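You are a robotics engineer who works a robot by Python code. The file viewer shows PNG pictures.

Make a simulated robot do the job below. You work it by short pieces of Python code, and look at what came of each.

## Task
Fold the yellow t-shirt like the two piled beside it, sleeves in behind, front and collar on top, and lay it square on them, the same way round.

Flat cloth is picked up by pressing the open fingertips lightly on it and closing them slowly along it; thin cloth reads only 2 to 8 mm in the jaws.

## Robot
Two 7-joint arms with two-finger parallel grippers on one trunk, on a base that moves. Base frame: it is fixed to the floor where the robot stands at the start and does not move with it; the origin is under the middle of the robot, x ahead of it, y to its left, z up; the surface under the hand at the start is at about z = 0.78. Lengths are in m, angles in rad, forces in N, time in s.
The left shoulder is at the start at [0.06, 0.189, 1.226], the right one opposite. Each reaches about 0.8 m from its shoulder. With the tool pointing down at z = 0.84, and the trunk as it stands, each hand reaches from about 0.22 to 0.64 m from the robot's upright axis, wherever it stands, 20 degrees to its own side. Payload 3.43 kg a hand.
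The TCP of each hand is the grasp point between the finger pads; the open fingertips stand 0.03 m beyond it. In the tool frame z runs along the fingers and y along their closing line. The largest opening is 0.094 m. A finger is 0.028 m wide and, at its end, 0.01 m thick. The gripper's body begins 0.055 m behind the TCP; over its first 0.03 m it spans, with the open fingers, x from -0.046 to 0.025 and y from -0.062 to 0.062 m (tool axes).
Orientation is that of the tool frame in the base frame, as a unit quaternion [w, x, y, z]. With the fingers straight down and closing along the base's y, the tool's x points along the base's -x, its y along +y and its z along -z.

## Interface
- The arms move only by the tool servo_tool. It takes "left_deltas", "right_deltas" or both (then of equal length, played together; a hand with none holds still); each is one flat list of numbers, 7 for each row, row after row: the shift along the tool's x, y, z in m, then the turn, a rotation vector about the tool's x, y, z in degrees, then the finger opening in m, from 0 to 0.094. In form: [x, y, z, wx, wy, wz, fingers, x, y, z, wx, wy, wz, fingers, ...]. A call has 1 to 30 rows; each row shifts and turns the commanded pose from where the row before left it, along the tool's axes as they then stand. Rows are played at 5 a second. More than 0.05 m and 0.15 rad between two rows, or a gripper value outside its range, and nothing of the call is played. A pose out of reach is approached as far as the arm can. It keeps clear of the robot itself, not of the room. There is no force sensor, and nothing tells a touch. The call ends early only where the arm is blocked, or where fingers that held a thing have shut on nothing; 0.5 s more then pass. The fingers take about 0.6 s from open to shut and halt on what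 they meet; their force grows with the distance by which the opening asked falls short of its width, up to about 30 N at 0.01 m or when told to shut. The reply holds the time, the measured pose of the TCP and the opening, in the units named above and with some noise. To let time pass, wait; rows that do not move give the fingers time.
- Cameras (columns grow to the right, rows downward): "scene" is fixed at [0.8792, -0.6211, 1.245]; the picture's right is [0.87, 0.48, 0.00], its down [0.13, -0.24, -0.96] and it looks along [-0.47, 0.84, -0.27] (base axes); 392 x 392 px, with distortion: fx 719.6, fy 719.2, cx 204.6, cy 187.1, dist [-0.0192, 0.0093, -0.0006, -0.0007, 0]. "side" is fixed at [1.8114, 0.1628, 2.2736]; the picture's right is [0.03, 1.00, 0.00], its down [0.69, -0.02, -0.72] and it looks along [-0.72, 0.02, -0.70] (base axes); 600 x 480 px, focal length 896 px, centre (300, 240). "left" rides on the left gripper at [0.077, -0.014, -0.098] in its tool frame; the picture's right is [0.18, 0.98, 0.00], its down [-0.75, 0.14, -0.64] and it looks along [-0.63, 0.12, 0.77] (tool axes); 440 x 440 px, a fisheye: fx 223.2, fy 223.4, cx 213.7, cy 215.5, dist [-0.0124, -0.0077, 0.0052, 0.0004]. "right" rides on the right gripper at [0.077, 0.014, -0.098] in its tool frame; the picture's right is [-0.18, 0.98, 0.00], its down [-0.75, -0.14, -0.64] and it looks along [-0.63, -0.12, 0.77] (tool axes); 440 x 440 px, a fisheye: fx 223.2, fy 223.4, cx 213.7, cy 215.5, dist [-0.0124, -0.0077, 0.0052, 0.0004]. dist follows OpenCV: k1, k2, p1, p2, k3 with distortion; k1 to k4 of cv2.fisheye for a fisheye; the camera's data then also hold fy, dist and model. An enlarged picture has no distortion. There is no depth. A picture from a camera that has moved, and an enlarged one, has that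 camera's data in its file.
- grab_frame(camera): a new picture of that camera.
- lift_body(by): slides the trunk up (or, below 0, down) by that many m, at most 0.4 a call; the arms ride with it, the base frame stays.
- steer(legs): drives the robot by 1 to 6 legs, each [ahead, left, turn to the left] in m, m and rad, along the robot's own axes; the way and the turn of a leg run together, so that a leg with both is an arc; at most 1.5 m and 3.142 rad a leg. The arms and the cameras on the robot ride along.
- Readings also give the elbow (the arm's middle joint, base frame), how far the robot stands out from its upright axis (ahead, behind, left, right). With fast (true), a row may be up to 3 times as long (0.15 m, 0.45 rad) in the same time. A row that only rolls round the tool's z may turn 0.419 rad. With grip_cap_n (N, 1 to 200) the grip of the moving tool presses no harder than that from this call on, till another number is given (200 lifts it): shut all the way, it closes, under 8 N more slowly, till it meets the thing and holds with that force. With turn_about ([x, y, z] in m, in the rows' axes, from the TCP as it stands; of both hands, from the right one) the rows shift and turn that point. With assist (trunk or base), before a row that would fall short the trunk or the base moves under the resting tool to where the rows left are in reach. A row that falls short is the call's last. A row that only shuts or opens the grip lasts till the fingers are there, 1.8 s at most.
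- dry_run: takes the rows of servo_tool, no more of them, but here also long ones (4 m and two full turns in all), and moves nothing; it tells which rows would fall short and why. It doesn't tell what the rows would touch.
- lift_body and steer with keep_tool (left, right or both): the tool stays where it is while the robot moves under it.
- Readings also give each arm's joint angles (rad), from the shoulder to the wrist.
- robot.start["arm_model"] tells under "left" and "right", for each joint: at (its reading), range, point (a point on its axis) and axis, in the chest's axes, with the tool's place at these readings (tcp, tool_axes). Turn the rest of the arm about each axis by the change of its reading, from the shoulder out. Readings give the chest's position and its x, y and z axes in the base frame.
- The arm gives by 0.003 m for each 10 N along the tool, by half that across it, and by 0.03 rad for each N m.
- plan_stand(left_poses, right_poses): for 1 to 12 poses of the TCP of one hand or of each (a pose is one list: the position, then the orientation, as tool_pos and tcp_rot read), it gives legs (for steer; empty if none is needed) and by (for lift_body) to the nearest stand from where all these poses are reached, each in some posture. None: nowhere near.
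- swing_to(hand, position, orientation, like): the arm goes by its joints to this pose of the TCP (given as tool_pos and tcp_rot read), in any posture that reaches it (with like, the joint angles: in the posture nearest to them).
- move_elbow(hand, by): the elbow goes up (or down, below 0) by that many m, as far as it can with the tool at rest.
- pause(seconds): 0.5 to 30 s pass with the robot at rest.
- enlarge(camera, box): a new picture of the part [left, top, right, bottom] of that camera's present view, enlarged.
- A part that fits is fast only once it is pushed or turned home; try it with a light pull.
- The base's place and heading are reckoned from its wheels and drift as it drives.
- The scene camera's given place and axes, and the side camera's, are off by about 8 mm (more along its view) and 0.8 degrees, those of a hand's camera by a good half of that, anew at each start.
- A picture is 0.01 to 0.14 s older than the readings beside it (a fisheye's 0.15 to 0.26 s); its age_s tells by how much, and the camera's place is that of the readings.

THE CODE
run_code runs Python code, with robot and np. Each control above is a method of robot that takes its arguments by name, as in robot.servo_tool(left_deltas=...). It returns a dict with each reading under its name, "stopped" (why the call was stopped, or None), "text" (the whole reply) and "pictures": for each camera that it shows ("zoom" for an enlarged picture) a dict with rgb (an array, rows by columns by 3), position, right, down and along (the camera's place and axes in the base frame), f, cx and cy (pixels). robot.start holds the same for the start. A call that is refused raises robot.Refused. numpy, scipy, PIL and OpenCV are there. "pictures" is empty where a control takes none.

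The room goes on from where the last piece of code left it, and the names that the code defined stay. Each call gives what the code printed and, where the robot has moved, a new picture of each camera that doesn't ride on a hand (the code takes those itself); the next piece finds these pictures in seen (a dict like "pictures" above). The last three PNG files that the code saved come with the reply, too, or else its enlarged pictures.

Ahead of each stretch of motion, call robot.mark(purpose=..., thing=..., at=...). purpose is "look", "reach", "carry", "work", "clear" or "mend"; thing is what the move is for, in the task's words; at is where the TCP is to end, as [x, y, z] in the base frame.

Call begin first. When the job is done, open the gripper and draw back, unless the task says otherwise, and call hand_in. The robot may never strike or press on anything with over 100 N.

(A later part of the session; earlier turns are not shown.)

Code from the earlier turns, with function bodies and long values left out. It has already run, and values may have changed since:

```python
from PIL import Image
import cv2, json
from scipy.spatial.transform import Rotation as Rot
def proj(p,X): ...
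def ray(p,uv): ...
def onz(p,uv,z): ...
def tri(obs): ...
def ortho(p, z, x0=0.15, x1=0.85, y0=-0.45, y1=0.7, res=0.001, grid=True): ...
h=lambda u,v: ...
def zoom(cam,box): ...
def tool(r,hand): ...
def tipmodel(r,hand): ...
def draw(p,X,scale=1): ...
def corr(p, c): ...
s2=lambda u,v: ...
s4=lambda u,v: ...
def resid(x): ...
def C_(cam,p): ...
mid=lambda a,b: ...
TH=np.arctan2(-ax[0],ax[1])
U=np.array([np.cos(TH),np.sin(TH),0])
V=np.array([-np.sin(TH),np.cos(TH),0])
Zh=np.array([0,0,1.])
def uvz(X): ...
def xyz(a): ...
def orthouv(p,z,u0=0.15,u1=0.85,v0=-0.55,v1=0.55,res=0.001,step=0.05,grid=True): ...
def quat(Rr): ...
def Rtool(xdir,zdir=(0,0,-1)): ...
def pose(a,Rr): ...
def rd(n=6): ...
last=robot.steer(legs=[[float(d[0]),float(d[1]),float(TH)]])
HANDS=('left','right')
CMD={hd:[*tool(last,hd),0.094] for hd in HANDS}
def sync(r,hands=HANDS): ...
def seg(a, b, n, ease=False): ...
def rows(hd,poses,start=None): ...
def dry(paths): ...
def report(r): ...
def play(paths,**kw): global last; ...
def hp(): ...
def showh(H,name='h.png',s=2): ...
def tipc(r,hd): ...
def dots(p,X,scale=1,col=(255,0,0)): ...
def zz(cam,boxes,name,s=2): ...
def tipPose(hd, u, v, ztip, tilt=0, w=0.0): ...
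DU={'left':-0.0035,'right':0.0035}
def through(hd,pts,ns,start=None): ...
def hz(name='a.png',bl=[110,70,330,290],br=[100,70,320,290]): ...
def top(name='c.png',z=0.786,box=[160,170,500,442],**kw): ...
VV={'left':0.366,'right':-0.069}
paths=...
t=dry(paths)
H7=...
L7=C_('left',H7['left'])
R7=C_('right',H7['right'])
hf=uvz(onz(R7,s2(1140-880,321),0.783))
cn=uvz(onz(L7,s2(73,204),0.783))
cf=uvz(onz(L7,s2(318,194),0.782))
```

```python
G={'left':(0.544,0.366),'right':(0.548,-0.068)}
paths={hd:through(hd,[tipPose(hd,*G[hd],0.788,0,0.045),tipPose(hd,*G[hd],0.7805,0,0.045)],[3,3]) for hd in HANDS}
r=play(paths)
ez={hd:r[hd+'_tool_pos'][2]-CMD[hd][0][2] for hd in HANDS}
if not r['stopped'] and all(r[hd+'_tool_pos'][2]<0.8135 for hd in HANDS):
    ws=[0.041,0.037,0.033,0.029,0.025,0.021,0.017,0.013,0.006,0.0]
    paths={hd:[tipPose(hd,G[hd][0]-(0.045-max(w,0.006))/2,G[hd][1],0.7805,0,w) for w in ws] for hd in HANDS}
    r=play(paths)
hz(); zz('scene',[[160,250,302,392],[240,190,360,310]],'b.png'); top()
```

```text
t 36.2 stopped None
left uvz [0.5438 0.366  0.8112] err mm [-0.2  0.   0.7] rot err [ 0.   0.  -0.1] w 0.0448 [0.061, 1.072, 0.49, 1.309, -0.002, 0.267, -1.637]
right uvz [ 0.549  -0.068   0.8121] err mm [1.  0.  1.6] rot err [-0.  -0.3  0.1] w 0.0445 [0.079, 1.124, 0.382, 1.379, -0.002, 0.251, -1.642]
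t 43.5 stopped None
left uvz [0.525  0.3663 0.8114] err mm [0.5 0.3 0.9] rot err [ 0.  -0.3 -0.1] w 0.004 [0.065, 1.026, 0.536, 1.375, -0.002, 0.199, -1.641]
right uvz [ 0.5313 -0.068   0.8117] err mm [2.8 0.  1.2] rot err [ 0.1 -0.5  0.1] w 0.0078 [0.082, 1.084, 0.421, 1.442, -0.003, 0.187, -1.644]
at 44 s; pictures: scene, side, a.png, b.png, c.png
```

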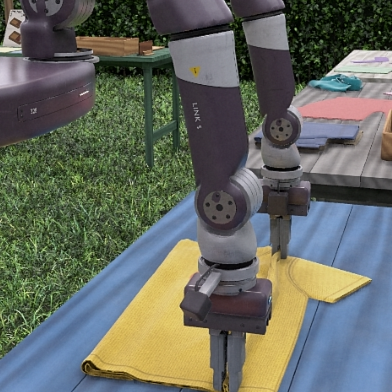

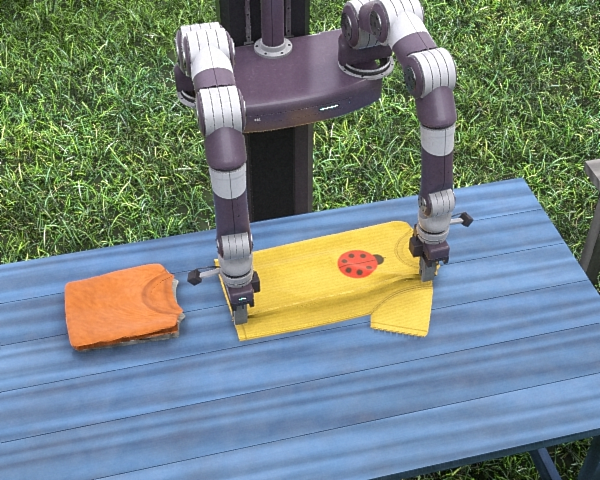

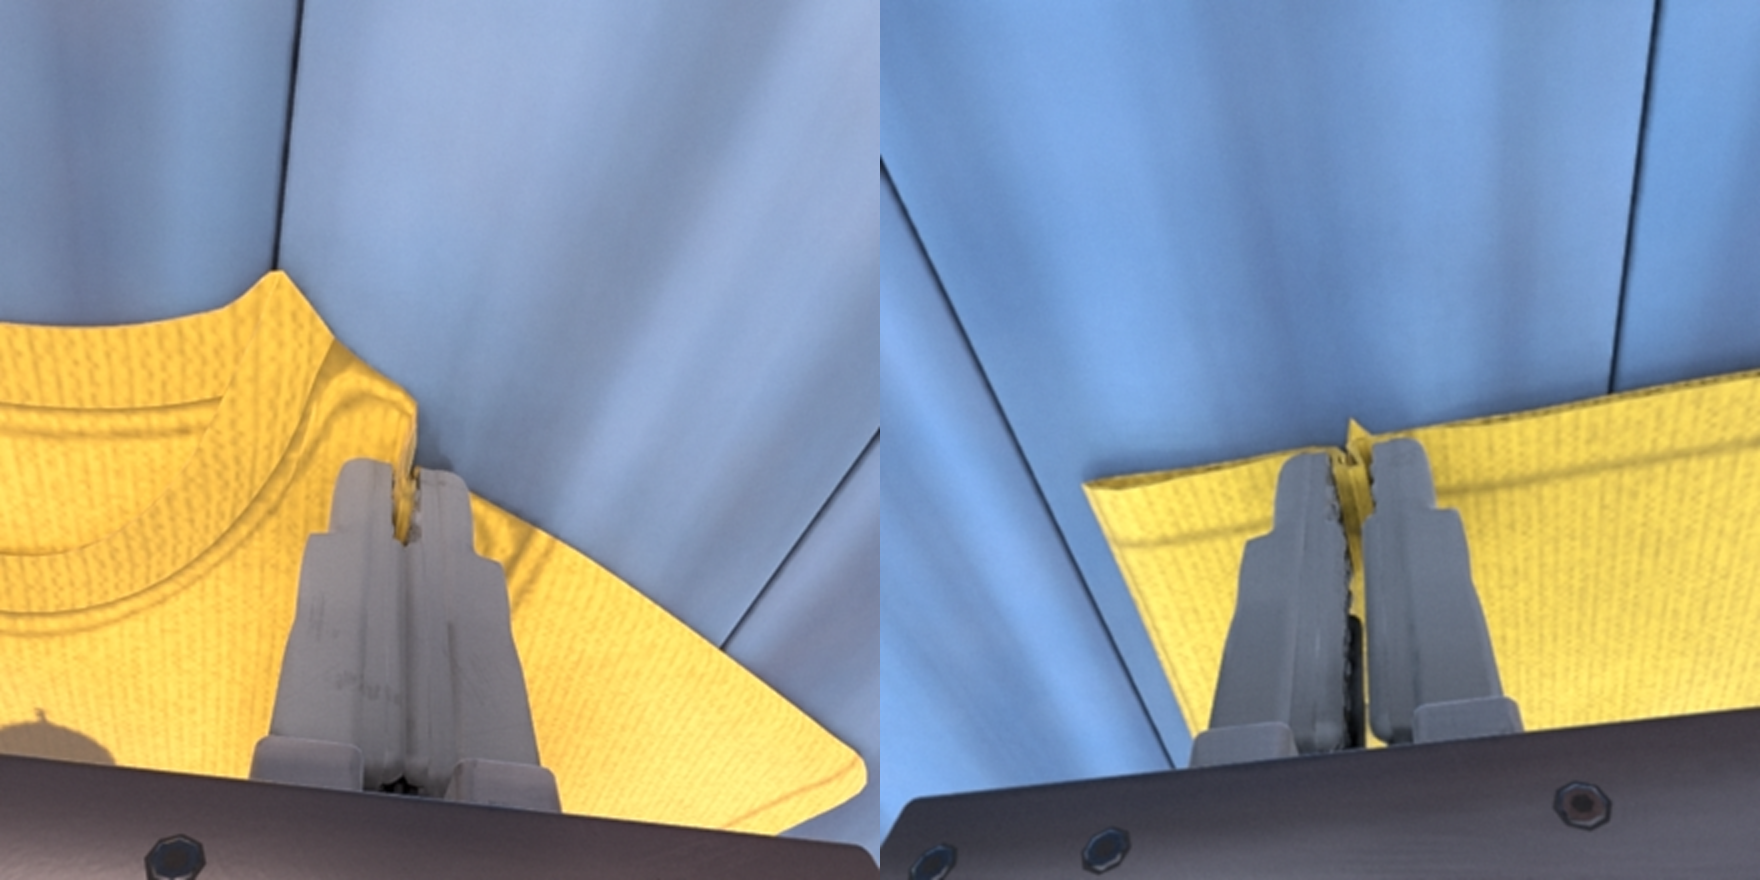

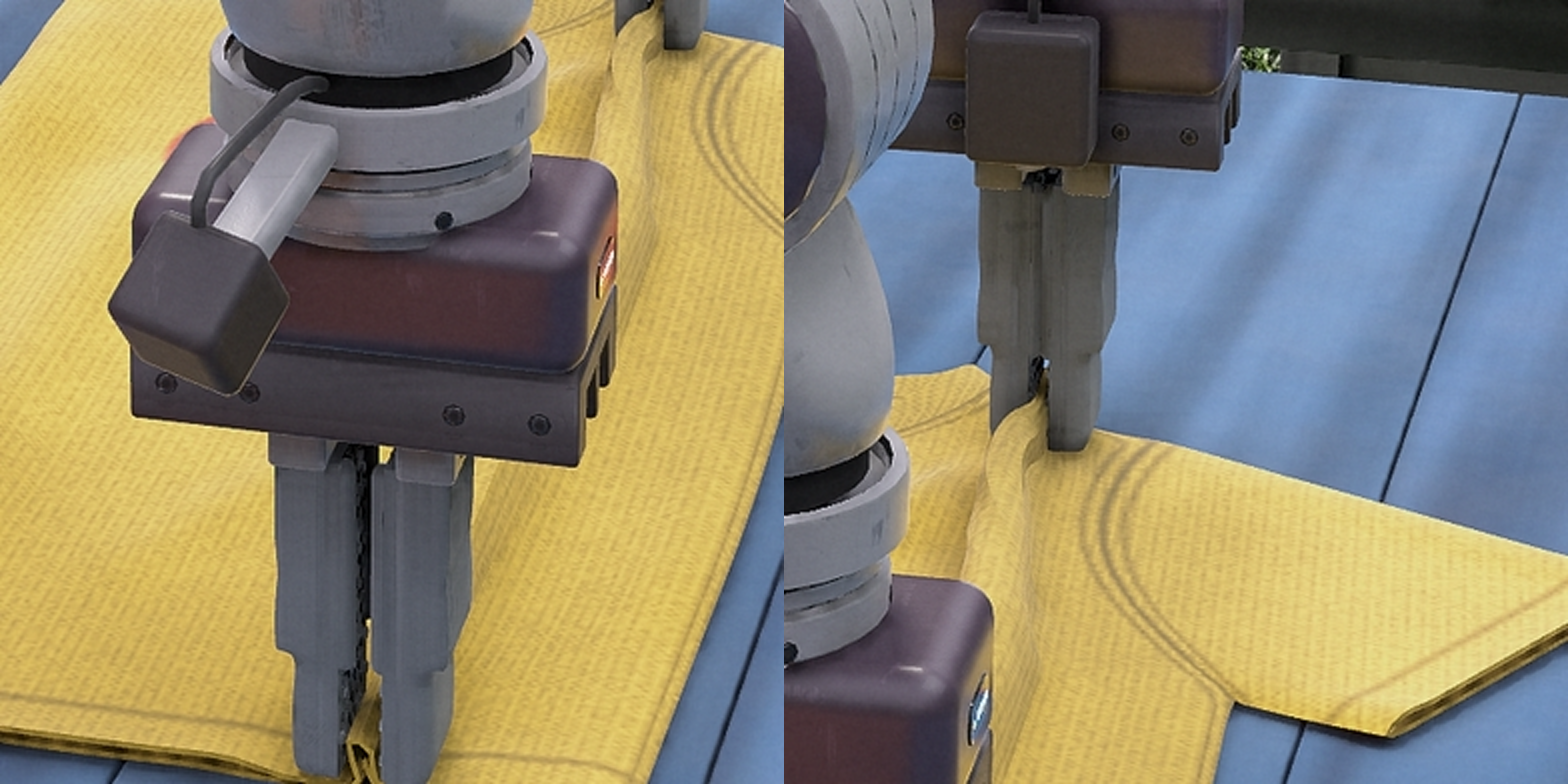

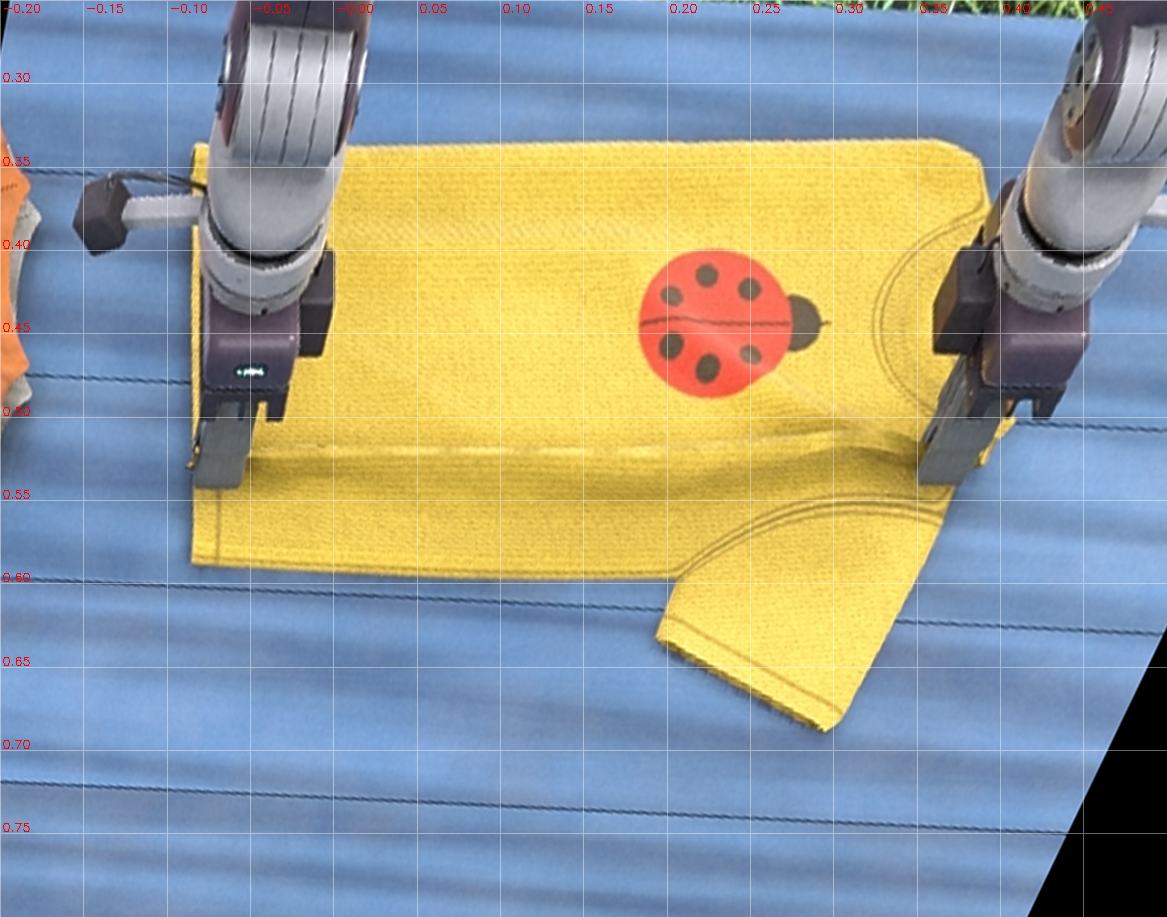

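```python
VV={'left':0.368,'right':-0.070}; DU={'left':-0.002,'right':0.002}
robot.mark(purpose='work',thing='yellow t-shirt',at=[float(a) for a in xyz([0.358,0.368,0.99])])
wp=[(0.515,0.81,-2),(0.49,0.85,-5),(0.46,0.895,-8),(0.425,0.928,-11),(0.385,0.952,-14),(0.35,0.962,-15)]
paths={hd:through(hd,[tipPose(hd,u+DU[hd],VV[hd],z,tl) for u,z,tl in wp],[3,3,3,3,3,3]) for hd in HANDS}
t=dry(paths); print(t)
for tl in(-15,-25,-35):
    p2={hd:paths[hd][2::3]+seg(paths[hd][-1],tipPose(hd,0.535+DU[hd],VV[hd],0.795,tl),10) for hd in HANDS}
    print(tl,dry(p2))
if 'every row' in t:
    play(paths); hz(); zz('scene',[[40,170,262,392]],'b.png'); top()
```

```text
every row is in reach
-15 every row is in reach
-25 right hand would fall short: row 16 (row 16: joint 6 at its end (1 is at the shoulder); short by 0.008 m and 0.0 rad; no clear posture reaches the last pose from here; it does with the base 0.1 m ahead and 0.0 to the left; it does with the tool turned by [0.07, -0.244, 0.0] rad about the base axes; with assist the robot looks for a place from which the rows are in reach)
-35 left hand would fall short: row 14, 15, 16 (row 14: joint 6 at its end (1 is at the shoulder); short by 0.013 m and 0.017 rad; no clear posture reaches the last pose from here; it does with the base 0.1 m ahead and 0.0 to the left; it does with the tool turned by [0.07, -0.244, 0.0] rad about the base axes; with assist the robot looks for a place from which the rows are in reach)
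right hand would fall short: row 14, 15, 16 (row 14: joint 6 at its end (1 is at the shoulder); short by 0.015 m and 0.017 rad; no clear posture reaches the last pose from here; it does with the base 0.1 m ahead and 0.0 to the left; it does with the tool turned by [0.07, -0.244, 0.0] rad about the base axes; with assist the robot looks for a place from which the rows are in reach)
t 47.6 stopped None
left uvz [0.3555 0.3674 0.9904] err mm [-0.3 -0.6 -0.6] rot err [0.1 0.  0. ] w 0.004 [0.099, 0.3, 0.592, 2.089, -0.068, 0.421, -1.609]
right uvz [ 0.3608 -0.07    0.9897] err mm [ 1.  -0.  -1.3] rot err [0.1 0.3 0. ] w 0.0036 [0.122, 0.379, 0.48, 2.142, -0.072, 0.407, -1.62]
at 49 s; pictures: scene, side, a.png, b.png, c.png
```

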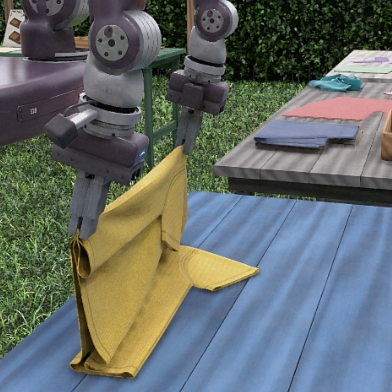

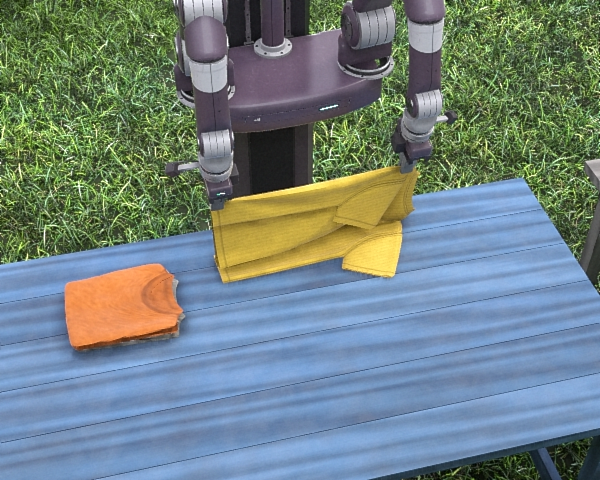

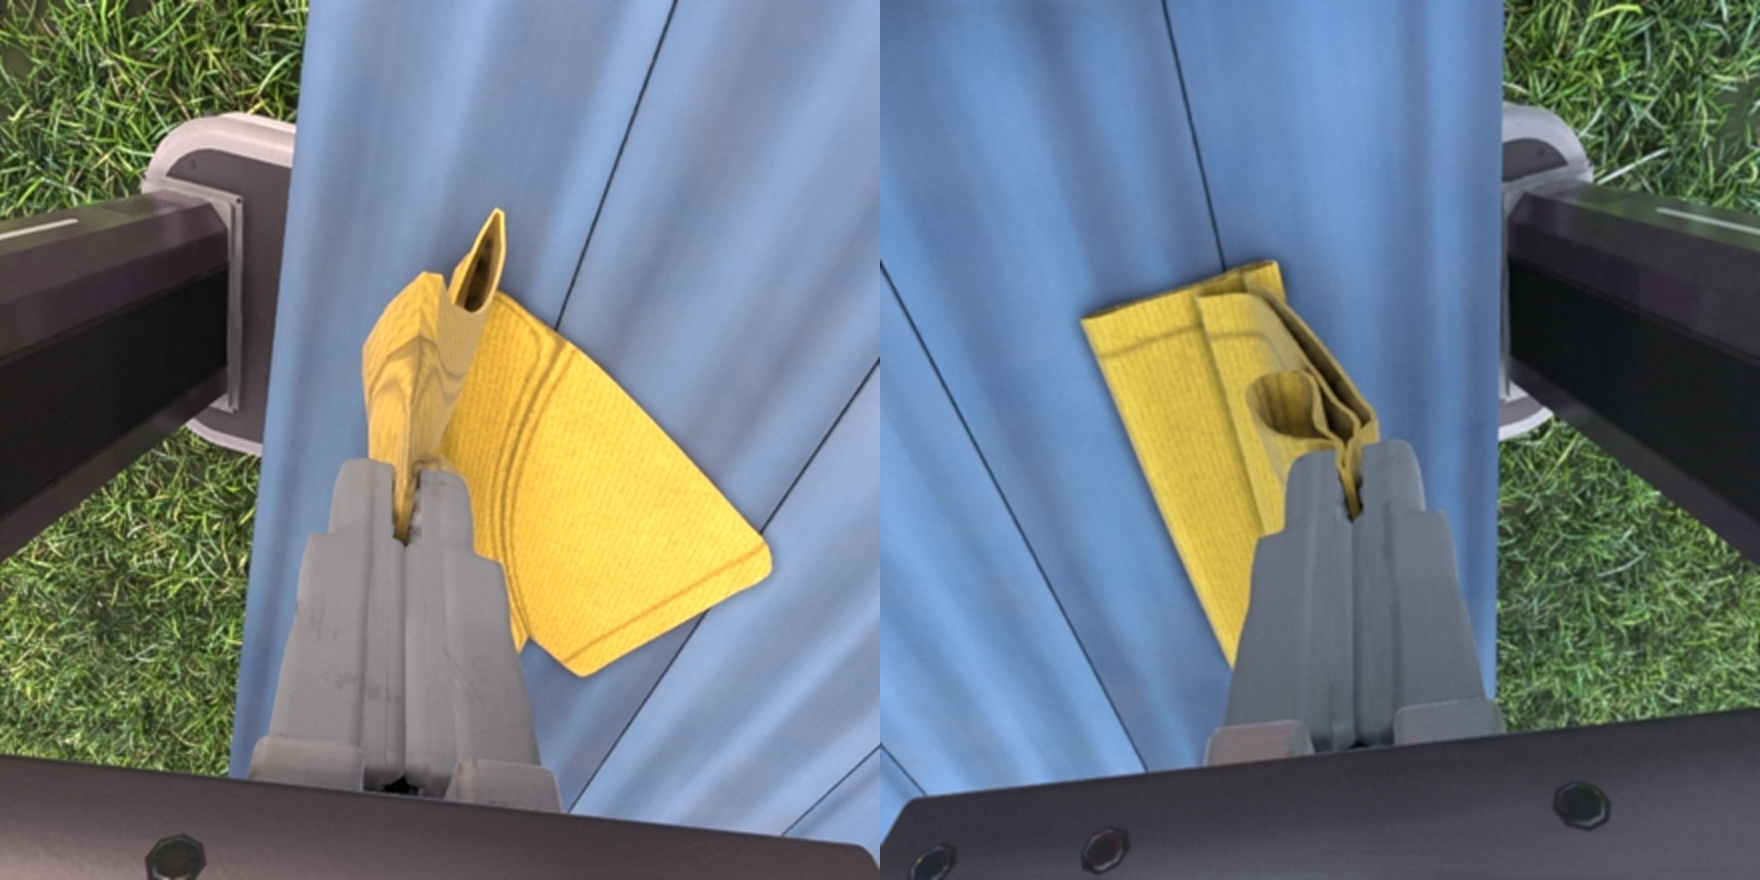

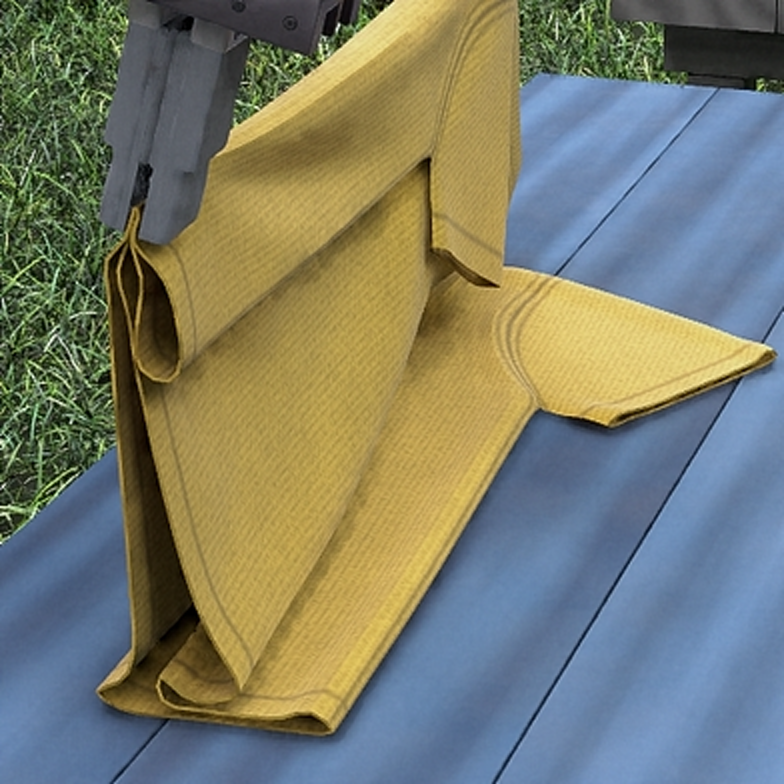

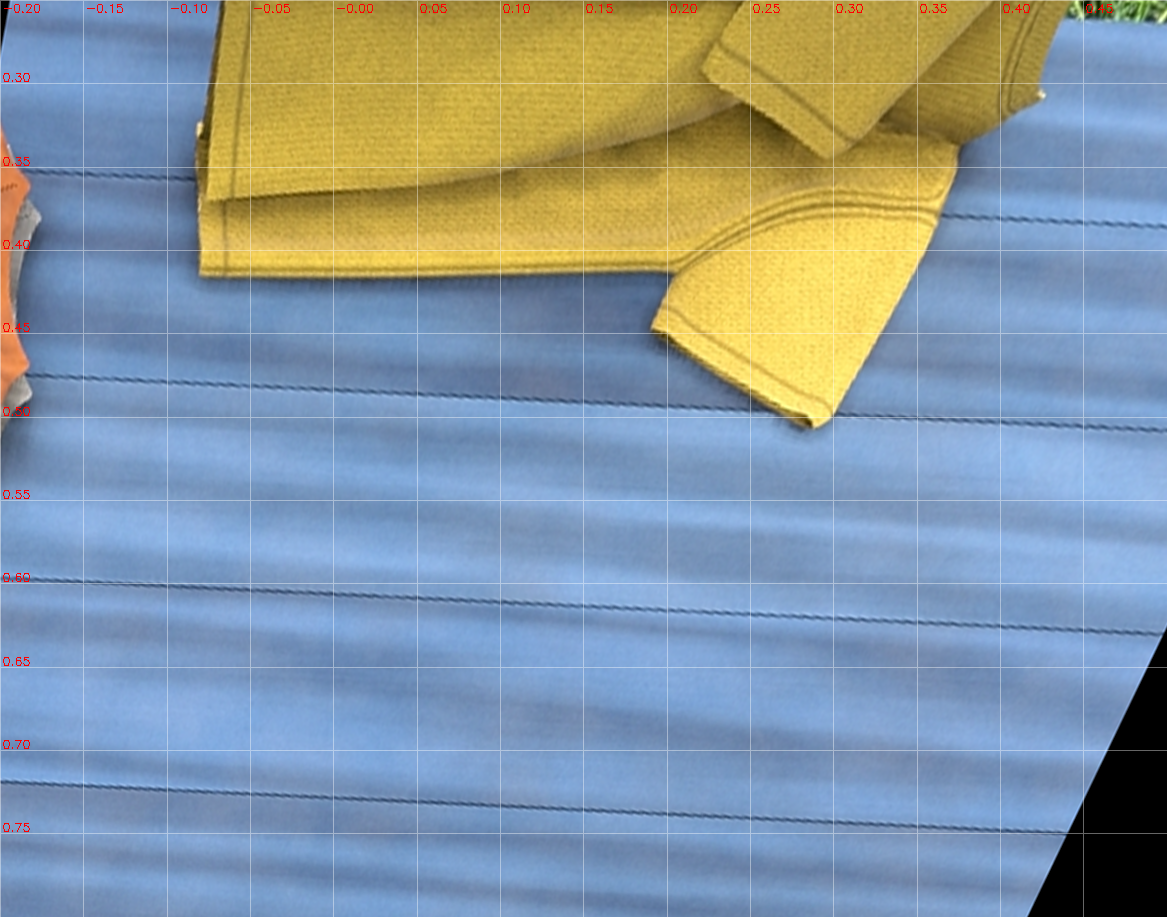

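```python
Zs=zoom('scene',[130,200,230,300]); Zd=zoom('side',[320,180,420,260])
Image.fromarray(cv2.resize(Zs['rgb'],None,fx=2,fy=2,interpolation=cv2.INTER_CUBIC)).save('a.png'); Image.fromarray(Zd['rgb']).save('b.png')
Scc=C_('scene',seen['scene']); Sdc=C_('side',seen['side'])
uvs=proj(Sdc,xyz([0.345,0.298,0.786]))
X,e=tri([(Scc,(180.7,251.3)),(Sdc,uvs)]); print(uvz(X),e)
uvs=proj(Sdc,xyz([0.295,0.222,0.786]))
X,e=tri([(Scc,(40+433/784*222,170+248/784*222)),(Sdc,uvs)]); print(uvz(X),e)
for uv in ((160,380),(240,695),(100,695),(330,730)):
    w=ray(Scc,(40+uv[0]/784*222,170+uv[1]/784*222)); s=(-0.082-Scc['position']@V)/(w@V); print(uv,uvz(Scc['position']+s*w).round(3))
```

```text
[0.36694663 0.28901473 0.8067837 ] [array([-0.5, -0.6]), array([0.1, 0.5])]
[0.36572029 0.19663366 0.85763246] [array([0.4, 0.5]), array([-0.1, -0.4])]
(160, 380) [ 0.357 -0.082  0.909]
(240, 695) [ 0.381 -0.082  0.794]
(100, 695) [ 0.328 -0.082  0.786]
(330, 730) [ 0.413 -0.082  0.785]
at 49 s; pictures: a.png, b.png
```

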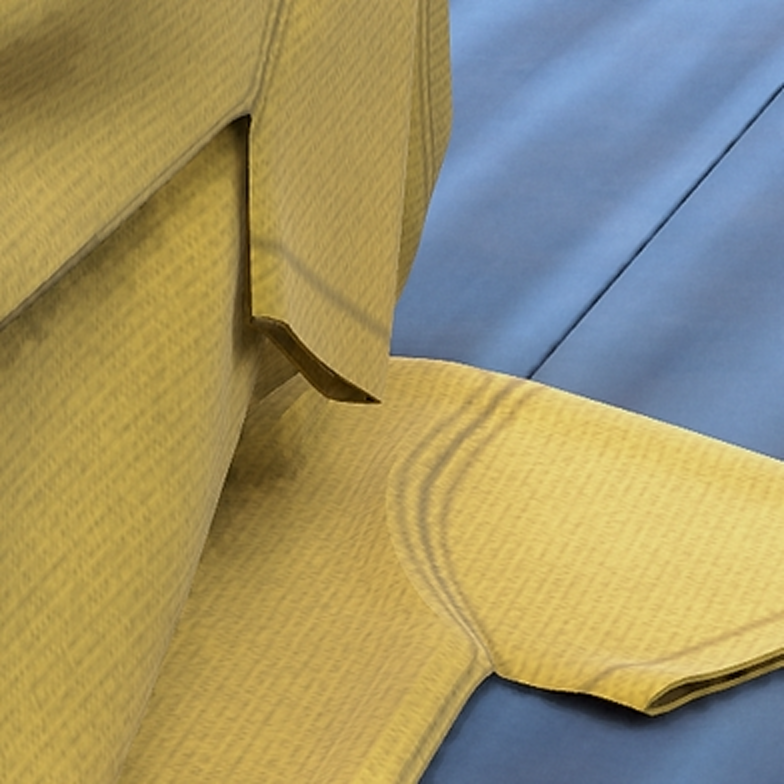

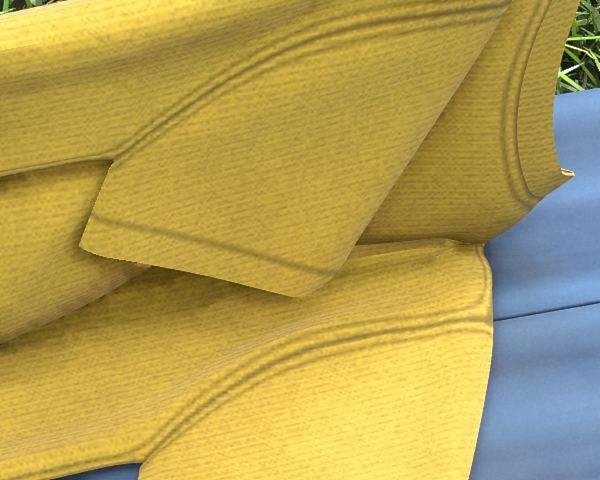

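```python
robot.mark(purpose='work',thing='yellow t-shirt',at=[float(a) for a in xyz([0.54,0.368,0.826])])
wp=[(0.353,0.945,-16),(0.381,0.931,-17),(0.413,0.893,-19),(0.44,0.862,-20)]
paths={hd:through(hd,[tipPose(hd,u+DU[hd],VV[hd],z,tl) for u,z,tl in wp],[2,3,4,3]) for hd in HANDS}
t=dry(paths); print(t)
if 'every row' in t:
    play(paths); hz(); zz('scene',[[60,190,262,392]],'b.png'); top()
```

```text
every row is in reach
t 52.1 stopped None
left uvz [0.4472 0.3679 0.8889] err mm [-1.1 -0.1 -1.3] rot err [ 0.3  0.1 -0.2] w 0.004 [0.068, 0.824, 0.511, 1.566, -0.056, 0.586, -1.593]
right uvz [ 0.4527 -0.0698  0.889 ] err mm [ 0.4  0.2 -1.2] rot err [ 0.  -0.5  0.1] w 0.0036 [0.086, 0.874, 0.412, 1.627, -0.054, 0.567, -1.602]
at 53 s; pictures: scene, side, a.png, b.png, c.png
```

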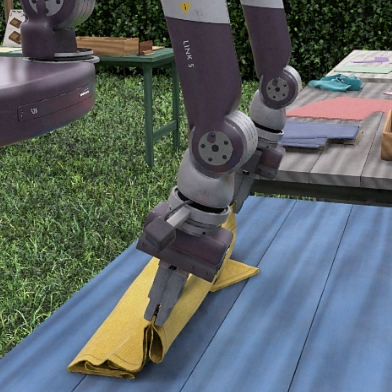

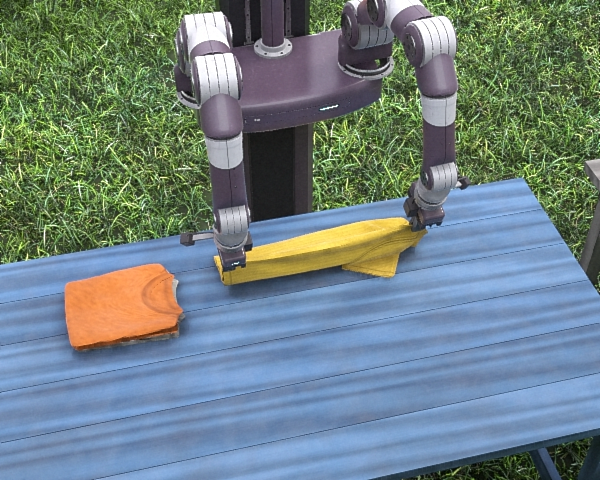

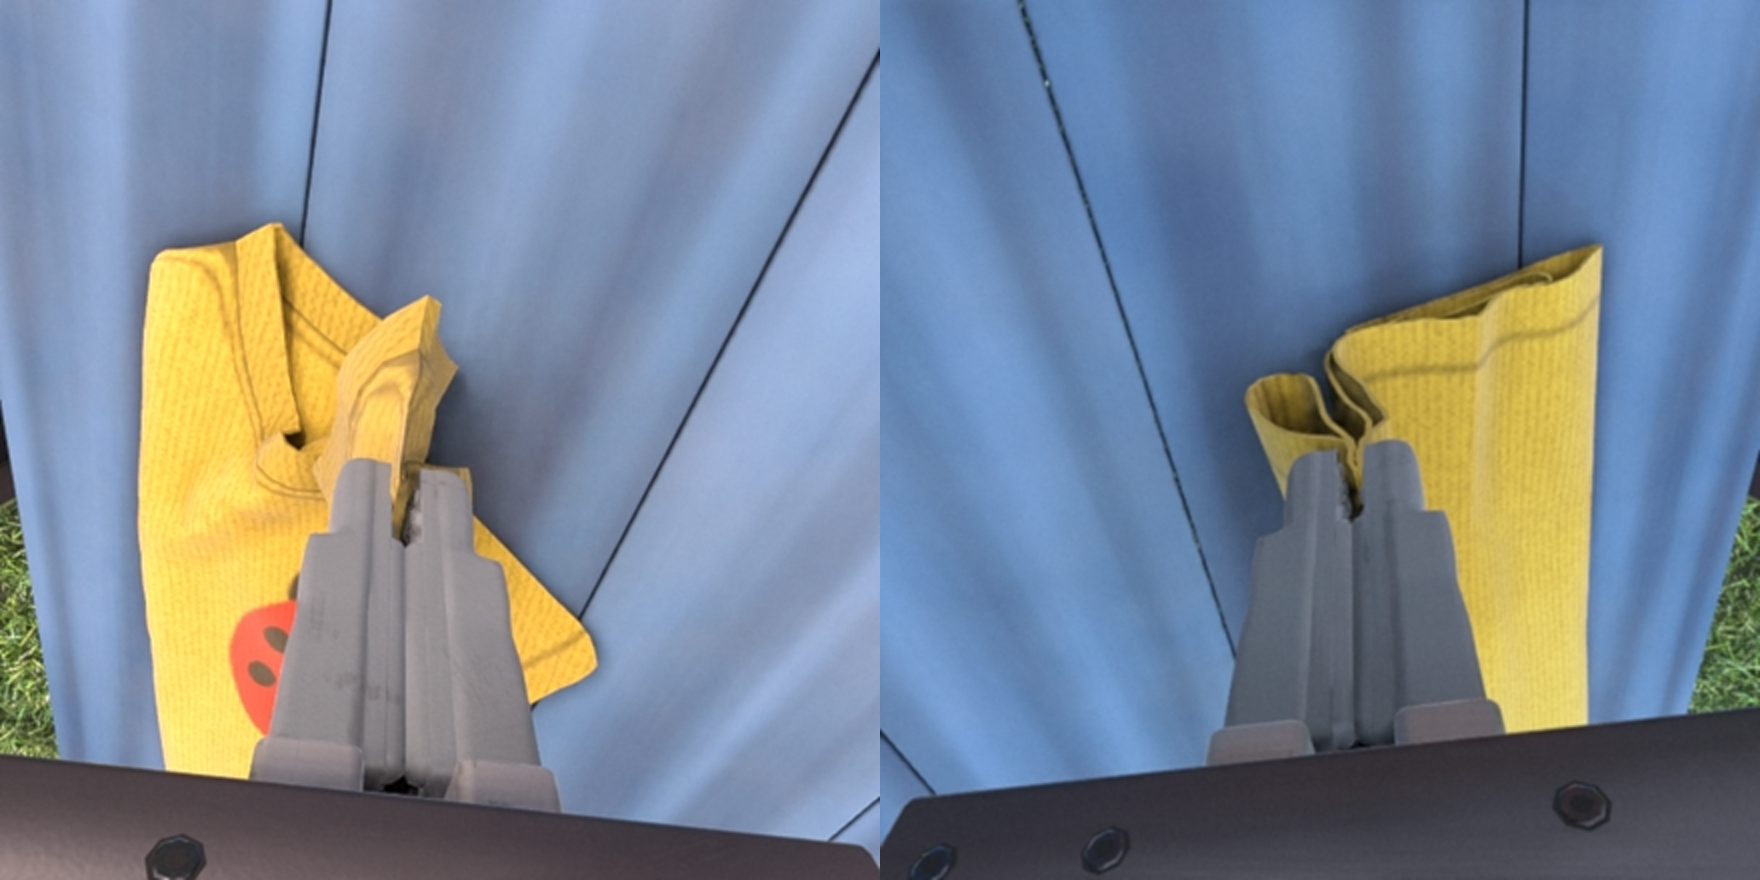

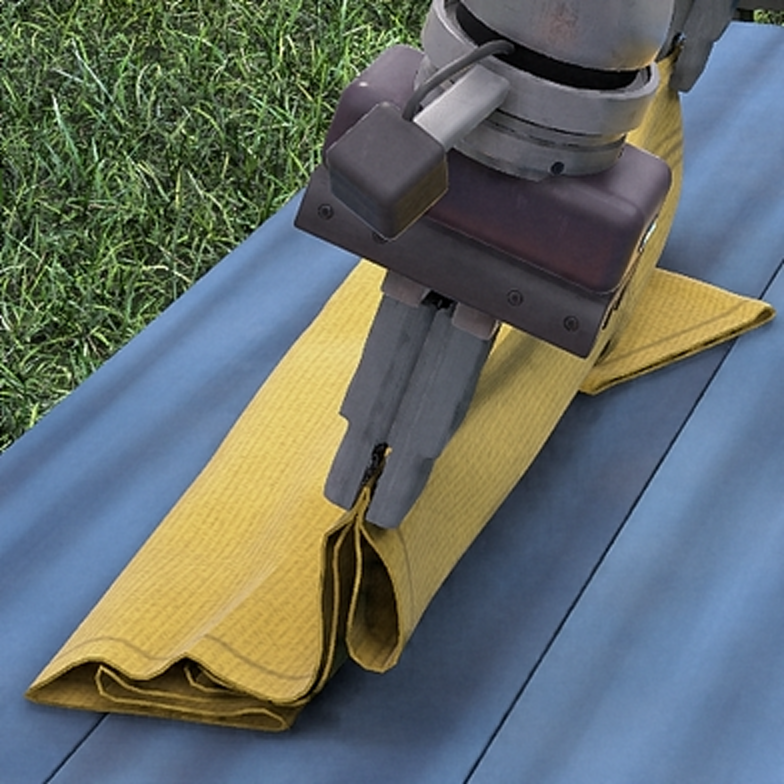

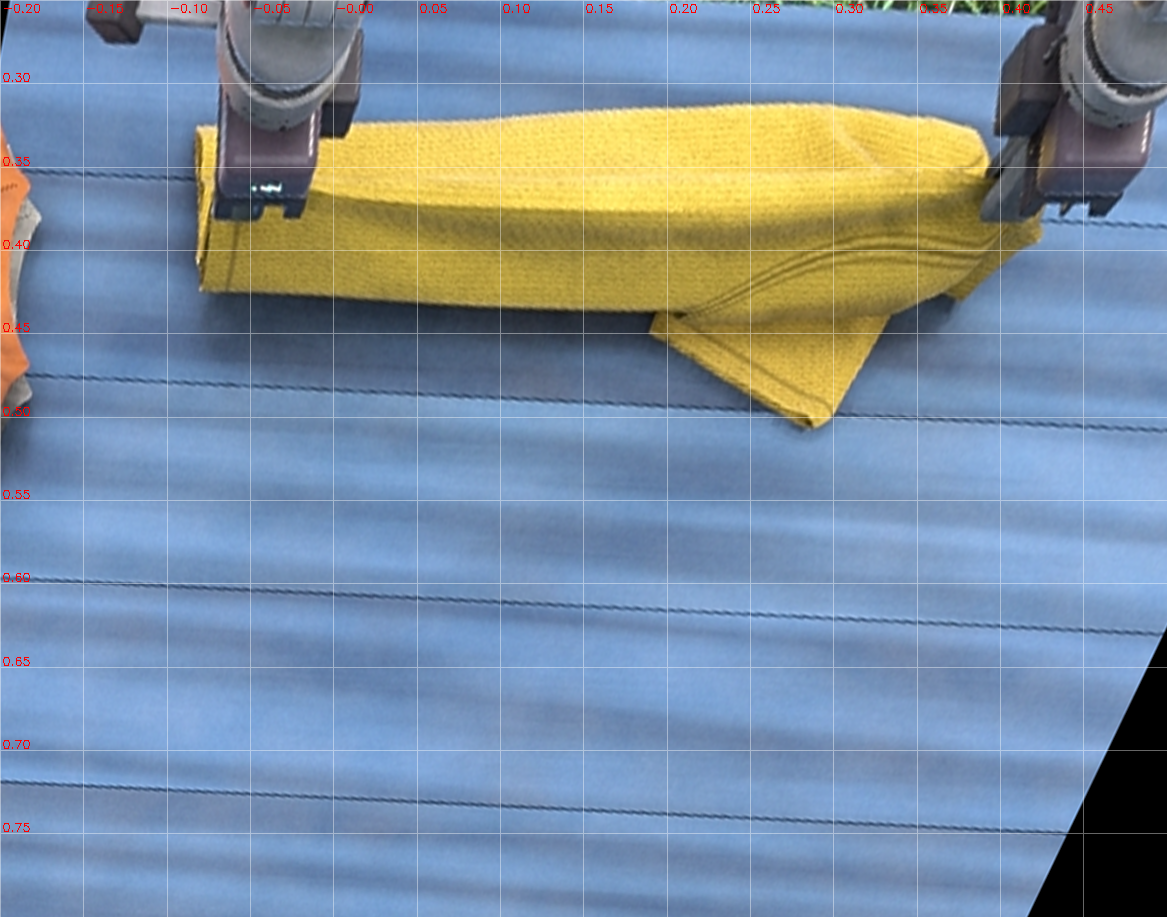

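```python
wp=[(0.463,0.837,-20),(0.50,0.816,-19),(0.532,0.798,-16)]
paths={hd:through(hd,[tipPose(hd,u+DU[hd],VV[hd],z,tl) for u,z,tl in wp],[3,4,4]) for hd in HANDS}
t=dry(paths); print(t)
if 'every row' in t:
    play(paths); hz(); zz('scene',[[60,190,262,392]],'b.png'); top(z=0.79)
```

```text
every row is in reach
t 56.0 stopped None
left uvz [0.5382 0.368  0.8258] err mm [-0.1 -0.  -1. ] rot err [-0.1 -0.2 -0.2] w 0.004 [0.058, 1.185, 0.363, 1.154, -0.026, 0.714, -1.616]
right uvz [ 0.5423 -0.0696  0.8254] err mm [ 0.   0.4 -1.4] rot err [-0.2  0.1  0.2] w 0.0036 [0.073, 1.23, 0.274, 1.201, -0.031, 0.712, -1.613]
at 56 s; pictures: scene, side, a.png, b.png, c.png
```

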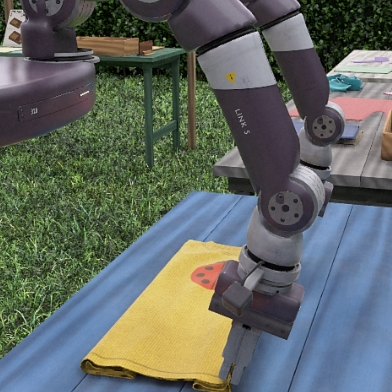

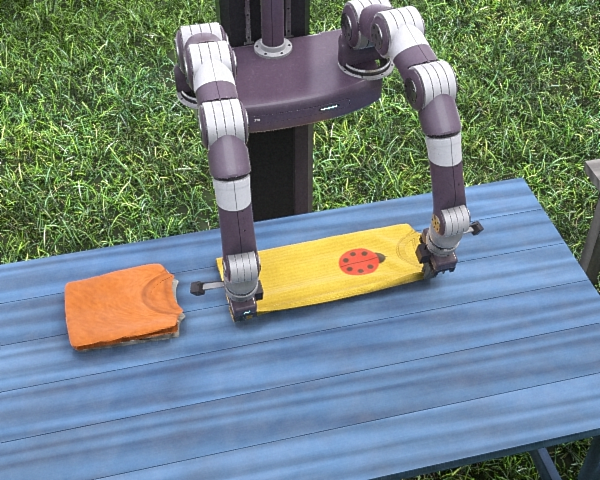

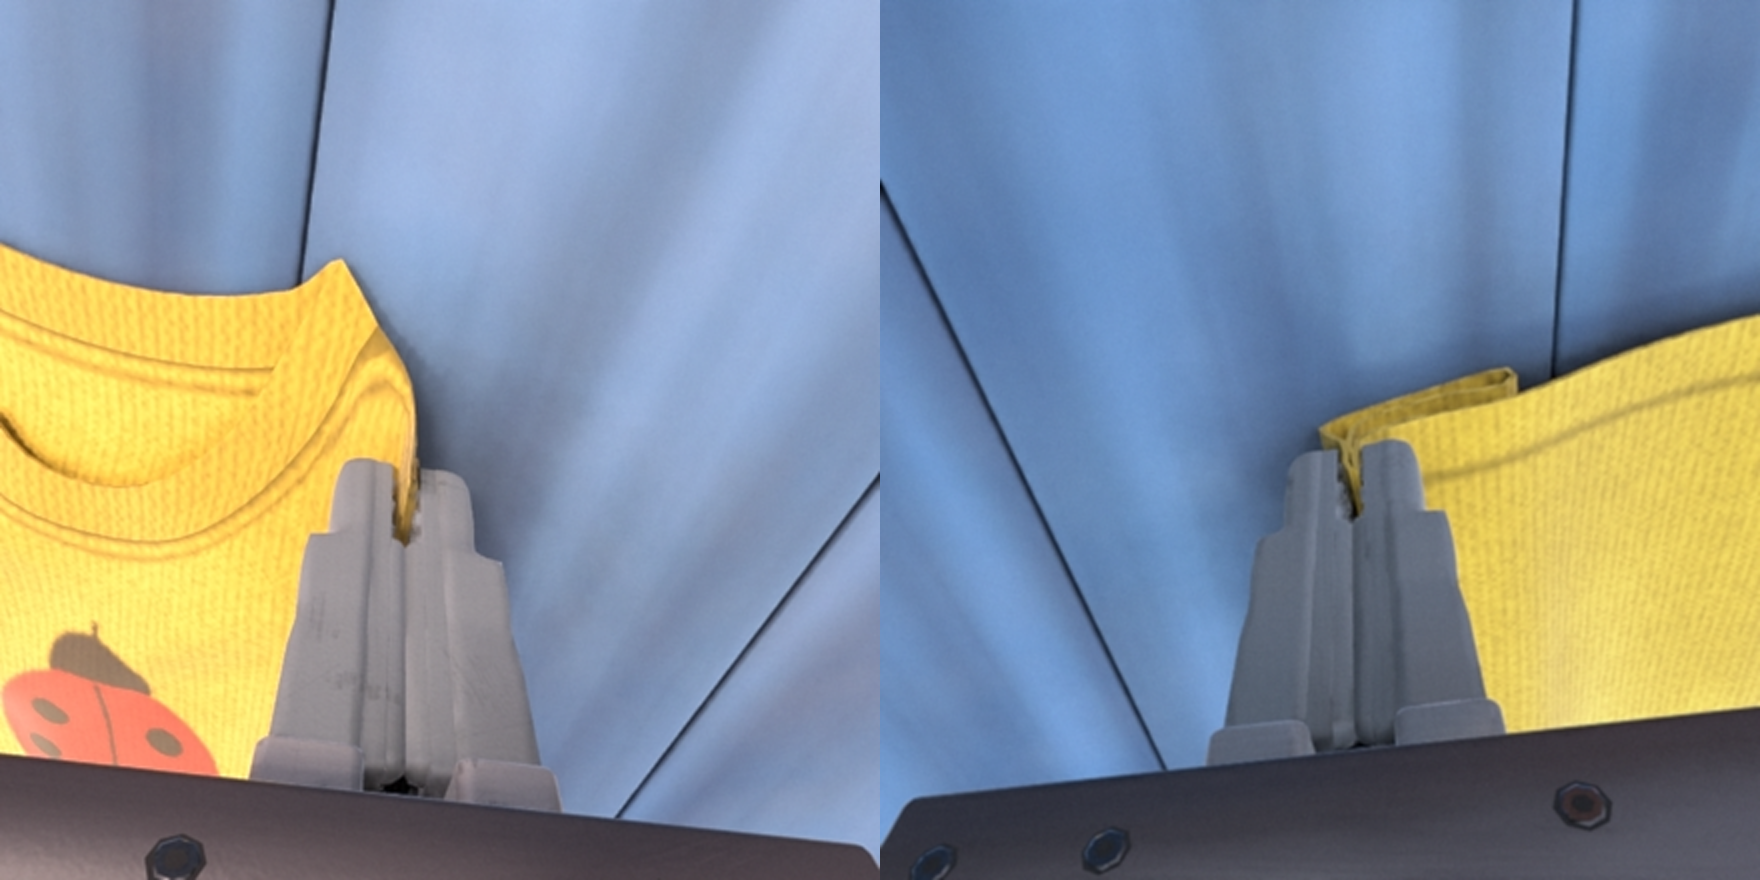

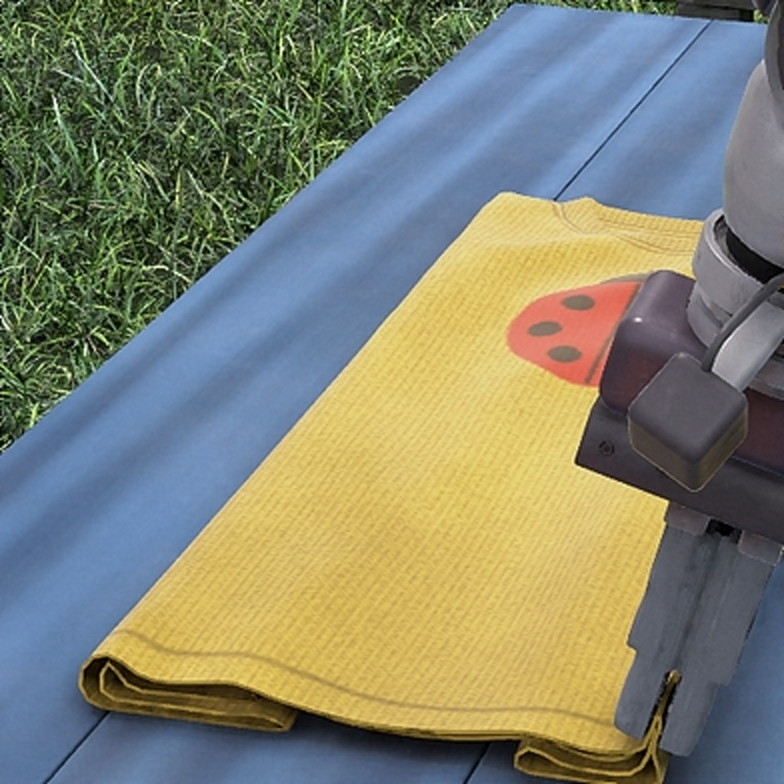

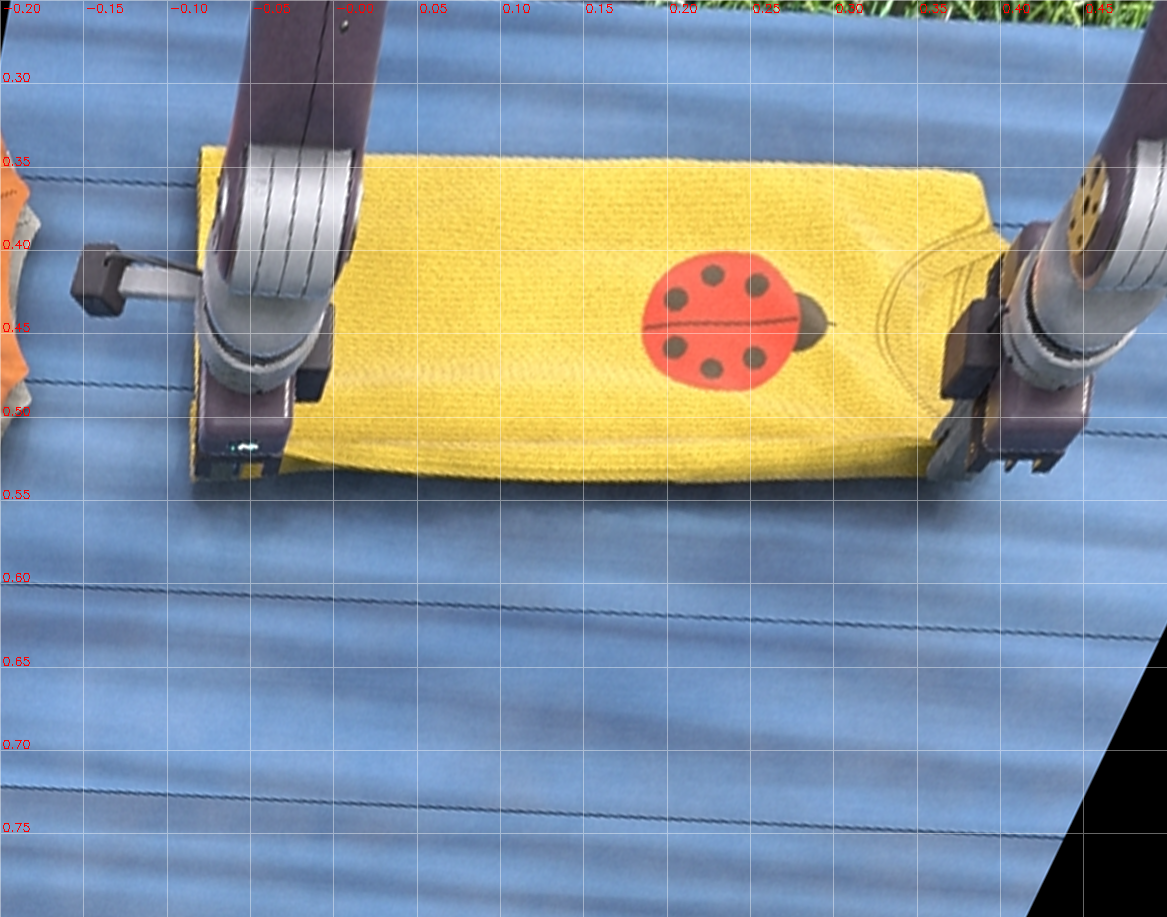

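```python
def base(r=None):
    r=r or last; b=r['robot x, y, heading']; return np.array([b[0],b[1],0]),b[2]
def emu(pose,bu,bv,dh):
    # pose as it would be for the robot if it stood at (bu,bv), heading TH+dh
    b0,h0=base(); Q=Rot.from_rotvec([0,0,h0-(TH+np.radians(dh))])
    return (b0+Q.apply(pose[0]-xyz([bu,bv,0])),Q*pose[1],pose[2])
def midPose(role,u,v,ztip,tilt=0,w=0.0):
    # tilt>0: fingers lean toward +v
    t=np.radians(tilt); zd=np.sin(t)*V-np.cos(t)*Zh
    return (xyz([u,v,ztip])-0.03*zd,Rtool(U if role=='far' else -U,zd),w)
UU={'far':0.516,'near':0.378}
def up(hd): return tipPose(hd,0.53,VV[hd],0.86,0,0.04)
def short(t): return ' | '.join(l[:170] for l in t.split('\n'))
for far in HANDS:
    role={hd:'far' if hd==far else 'near' for hd in HANDS}
    for bu,bv,dh in ((0.08,0.15,0),(0.08,0.15,-25 if far=='left' else 25),(0.08,0.25 if far=='left' else 0.0,0)):
        p={hd:[up(hd)]+[emu(midPose(role[hd],UU[role[hd]],0.152,z,0,0.05),bu,bv,dh) for z in(0.85,0.785,0.95,1.06)] for hd in HANDS}
        print(far,bu,bv,dh,short(dry(p)))
```

```text
left 0.08 0.15 0 left hand would fall short: row 2 (row 2: the arm would meet the other arm; short by 0.007 m and 0.052 rad; another posture of the arm reaches the last pose; with assist 
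left 0.08 0.15 -25 every row is in reach
left 0.08 0.25 0 every row is in reach
right 0.08 0.15 0 every row is in reach
right 0.08 0.15 25 every row is in reach
right 0.08 0.0 0 right hand would fall short: row 5 (row 5: joint 6 at its end (1 is at the shoulder); short by 0.014 m and 0.0 rad; no clear posture reaches the last pose from here; it d
at 56 s; pictures: scene, side
```

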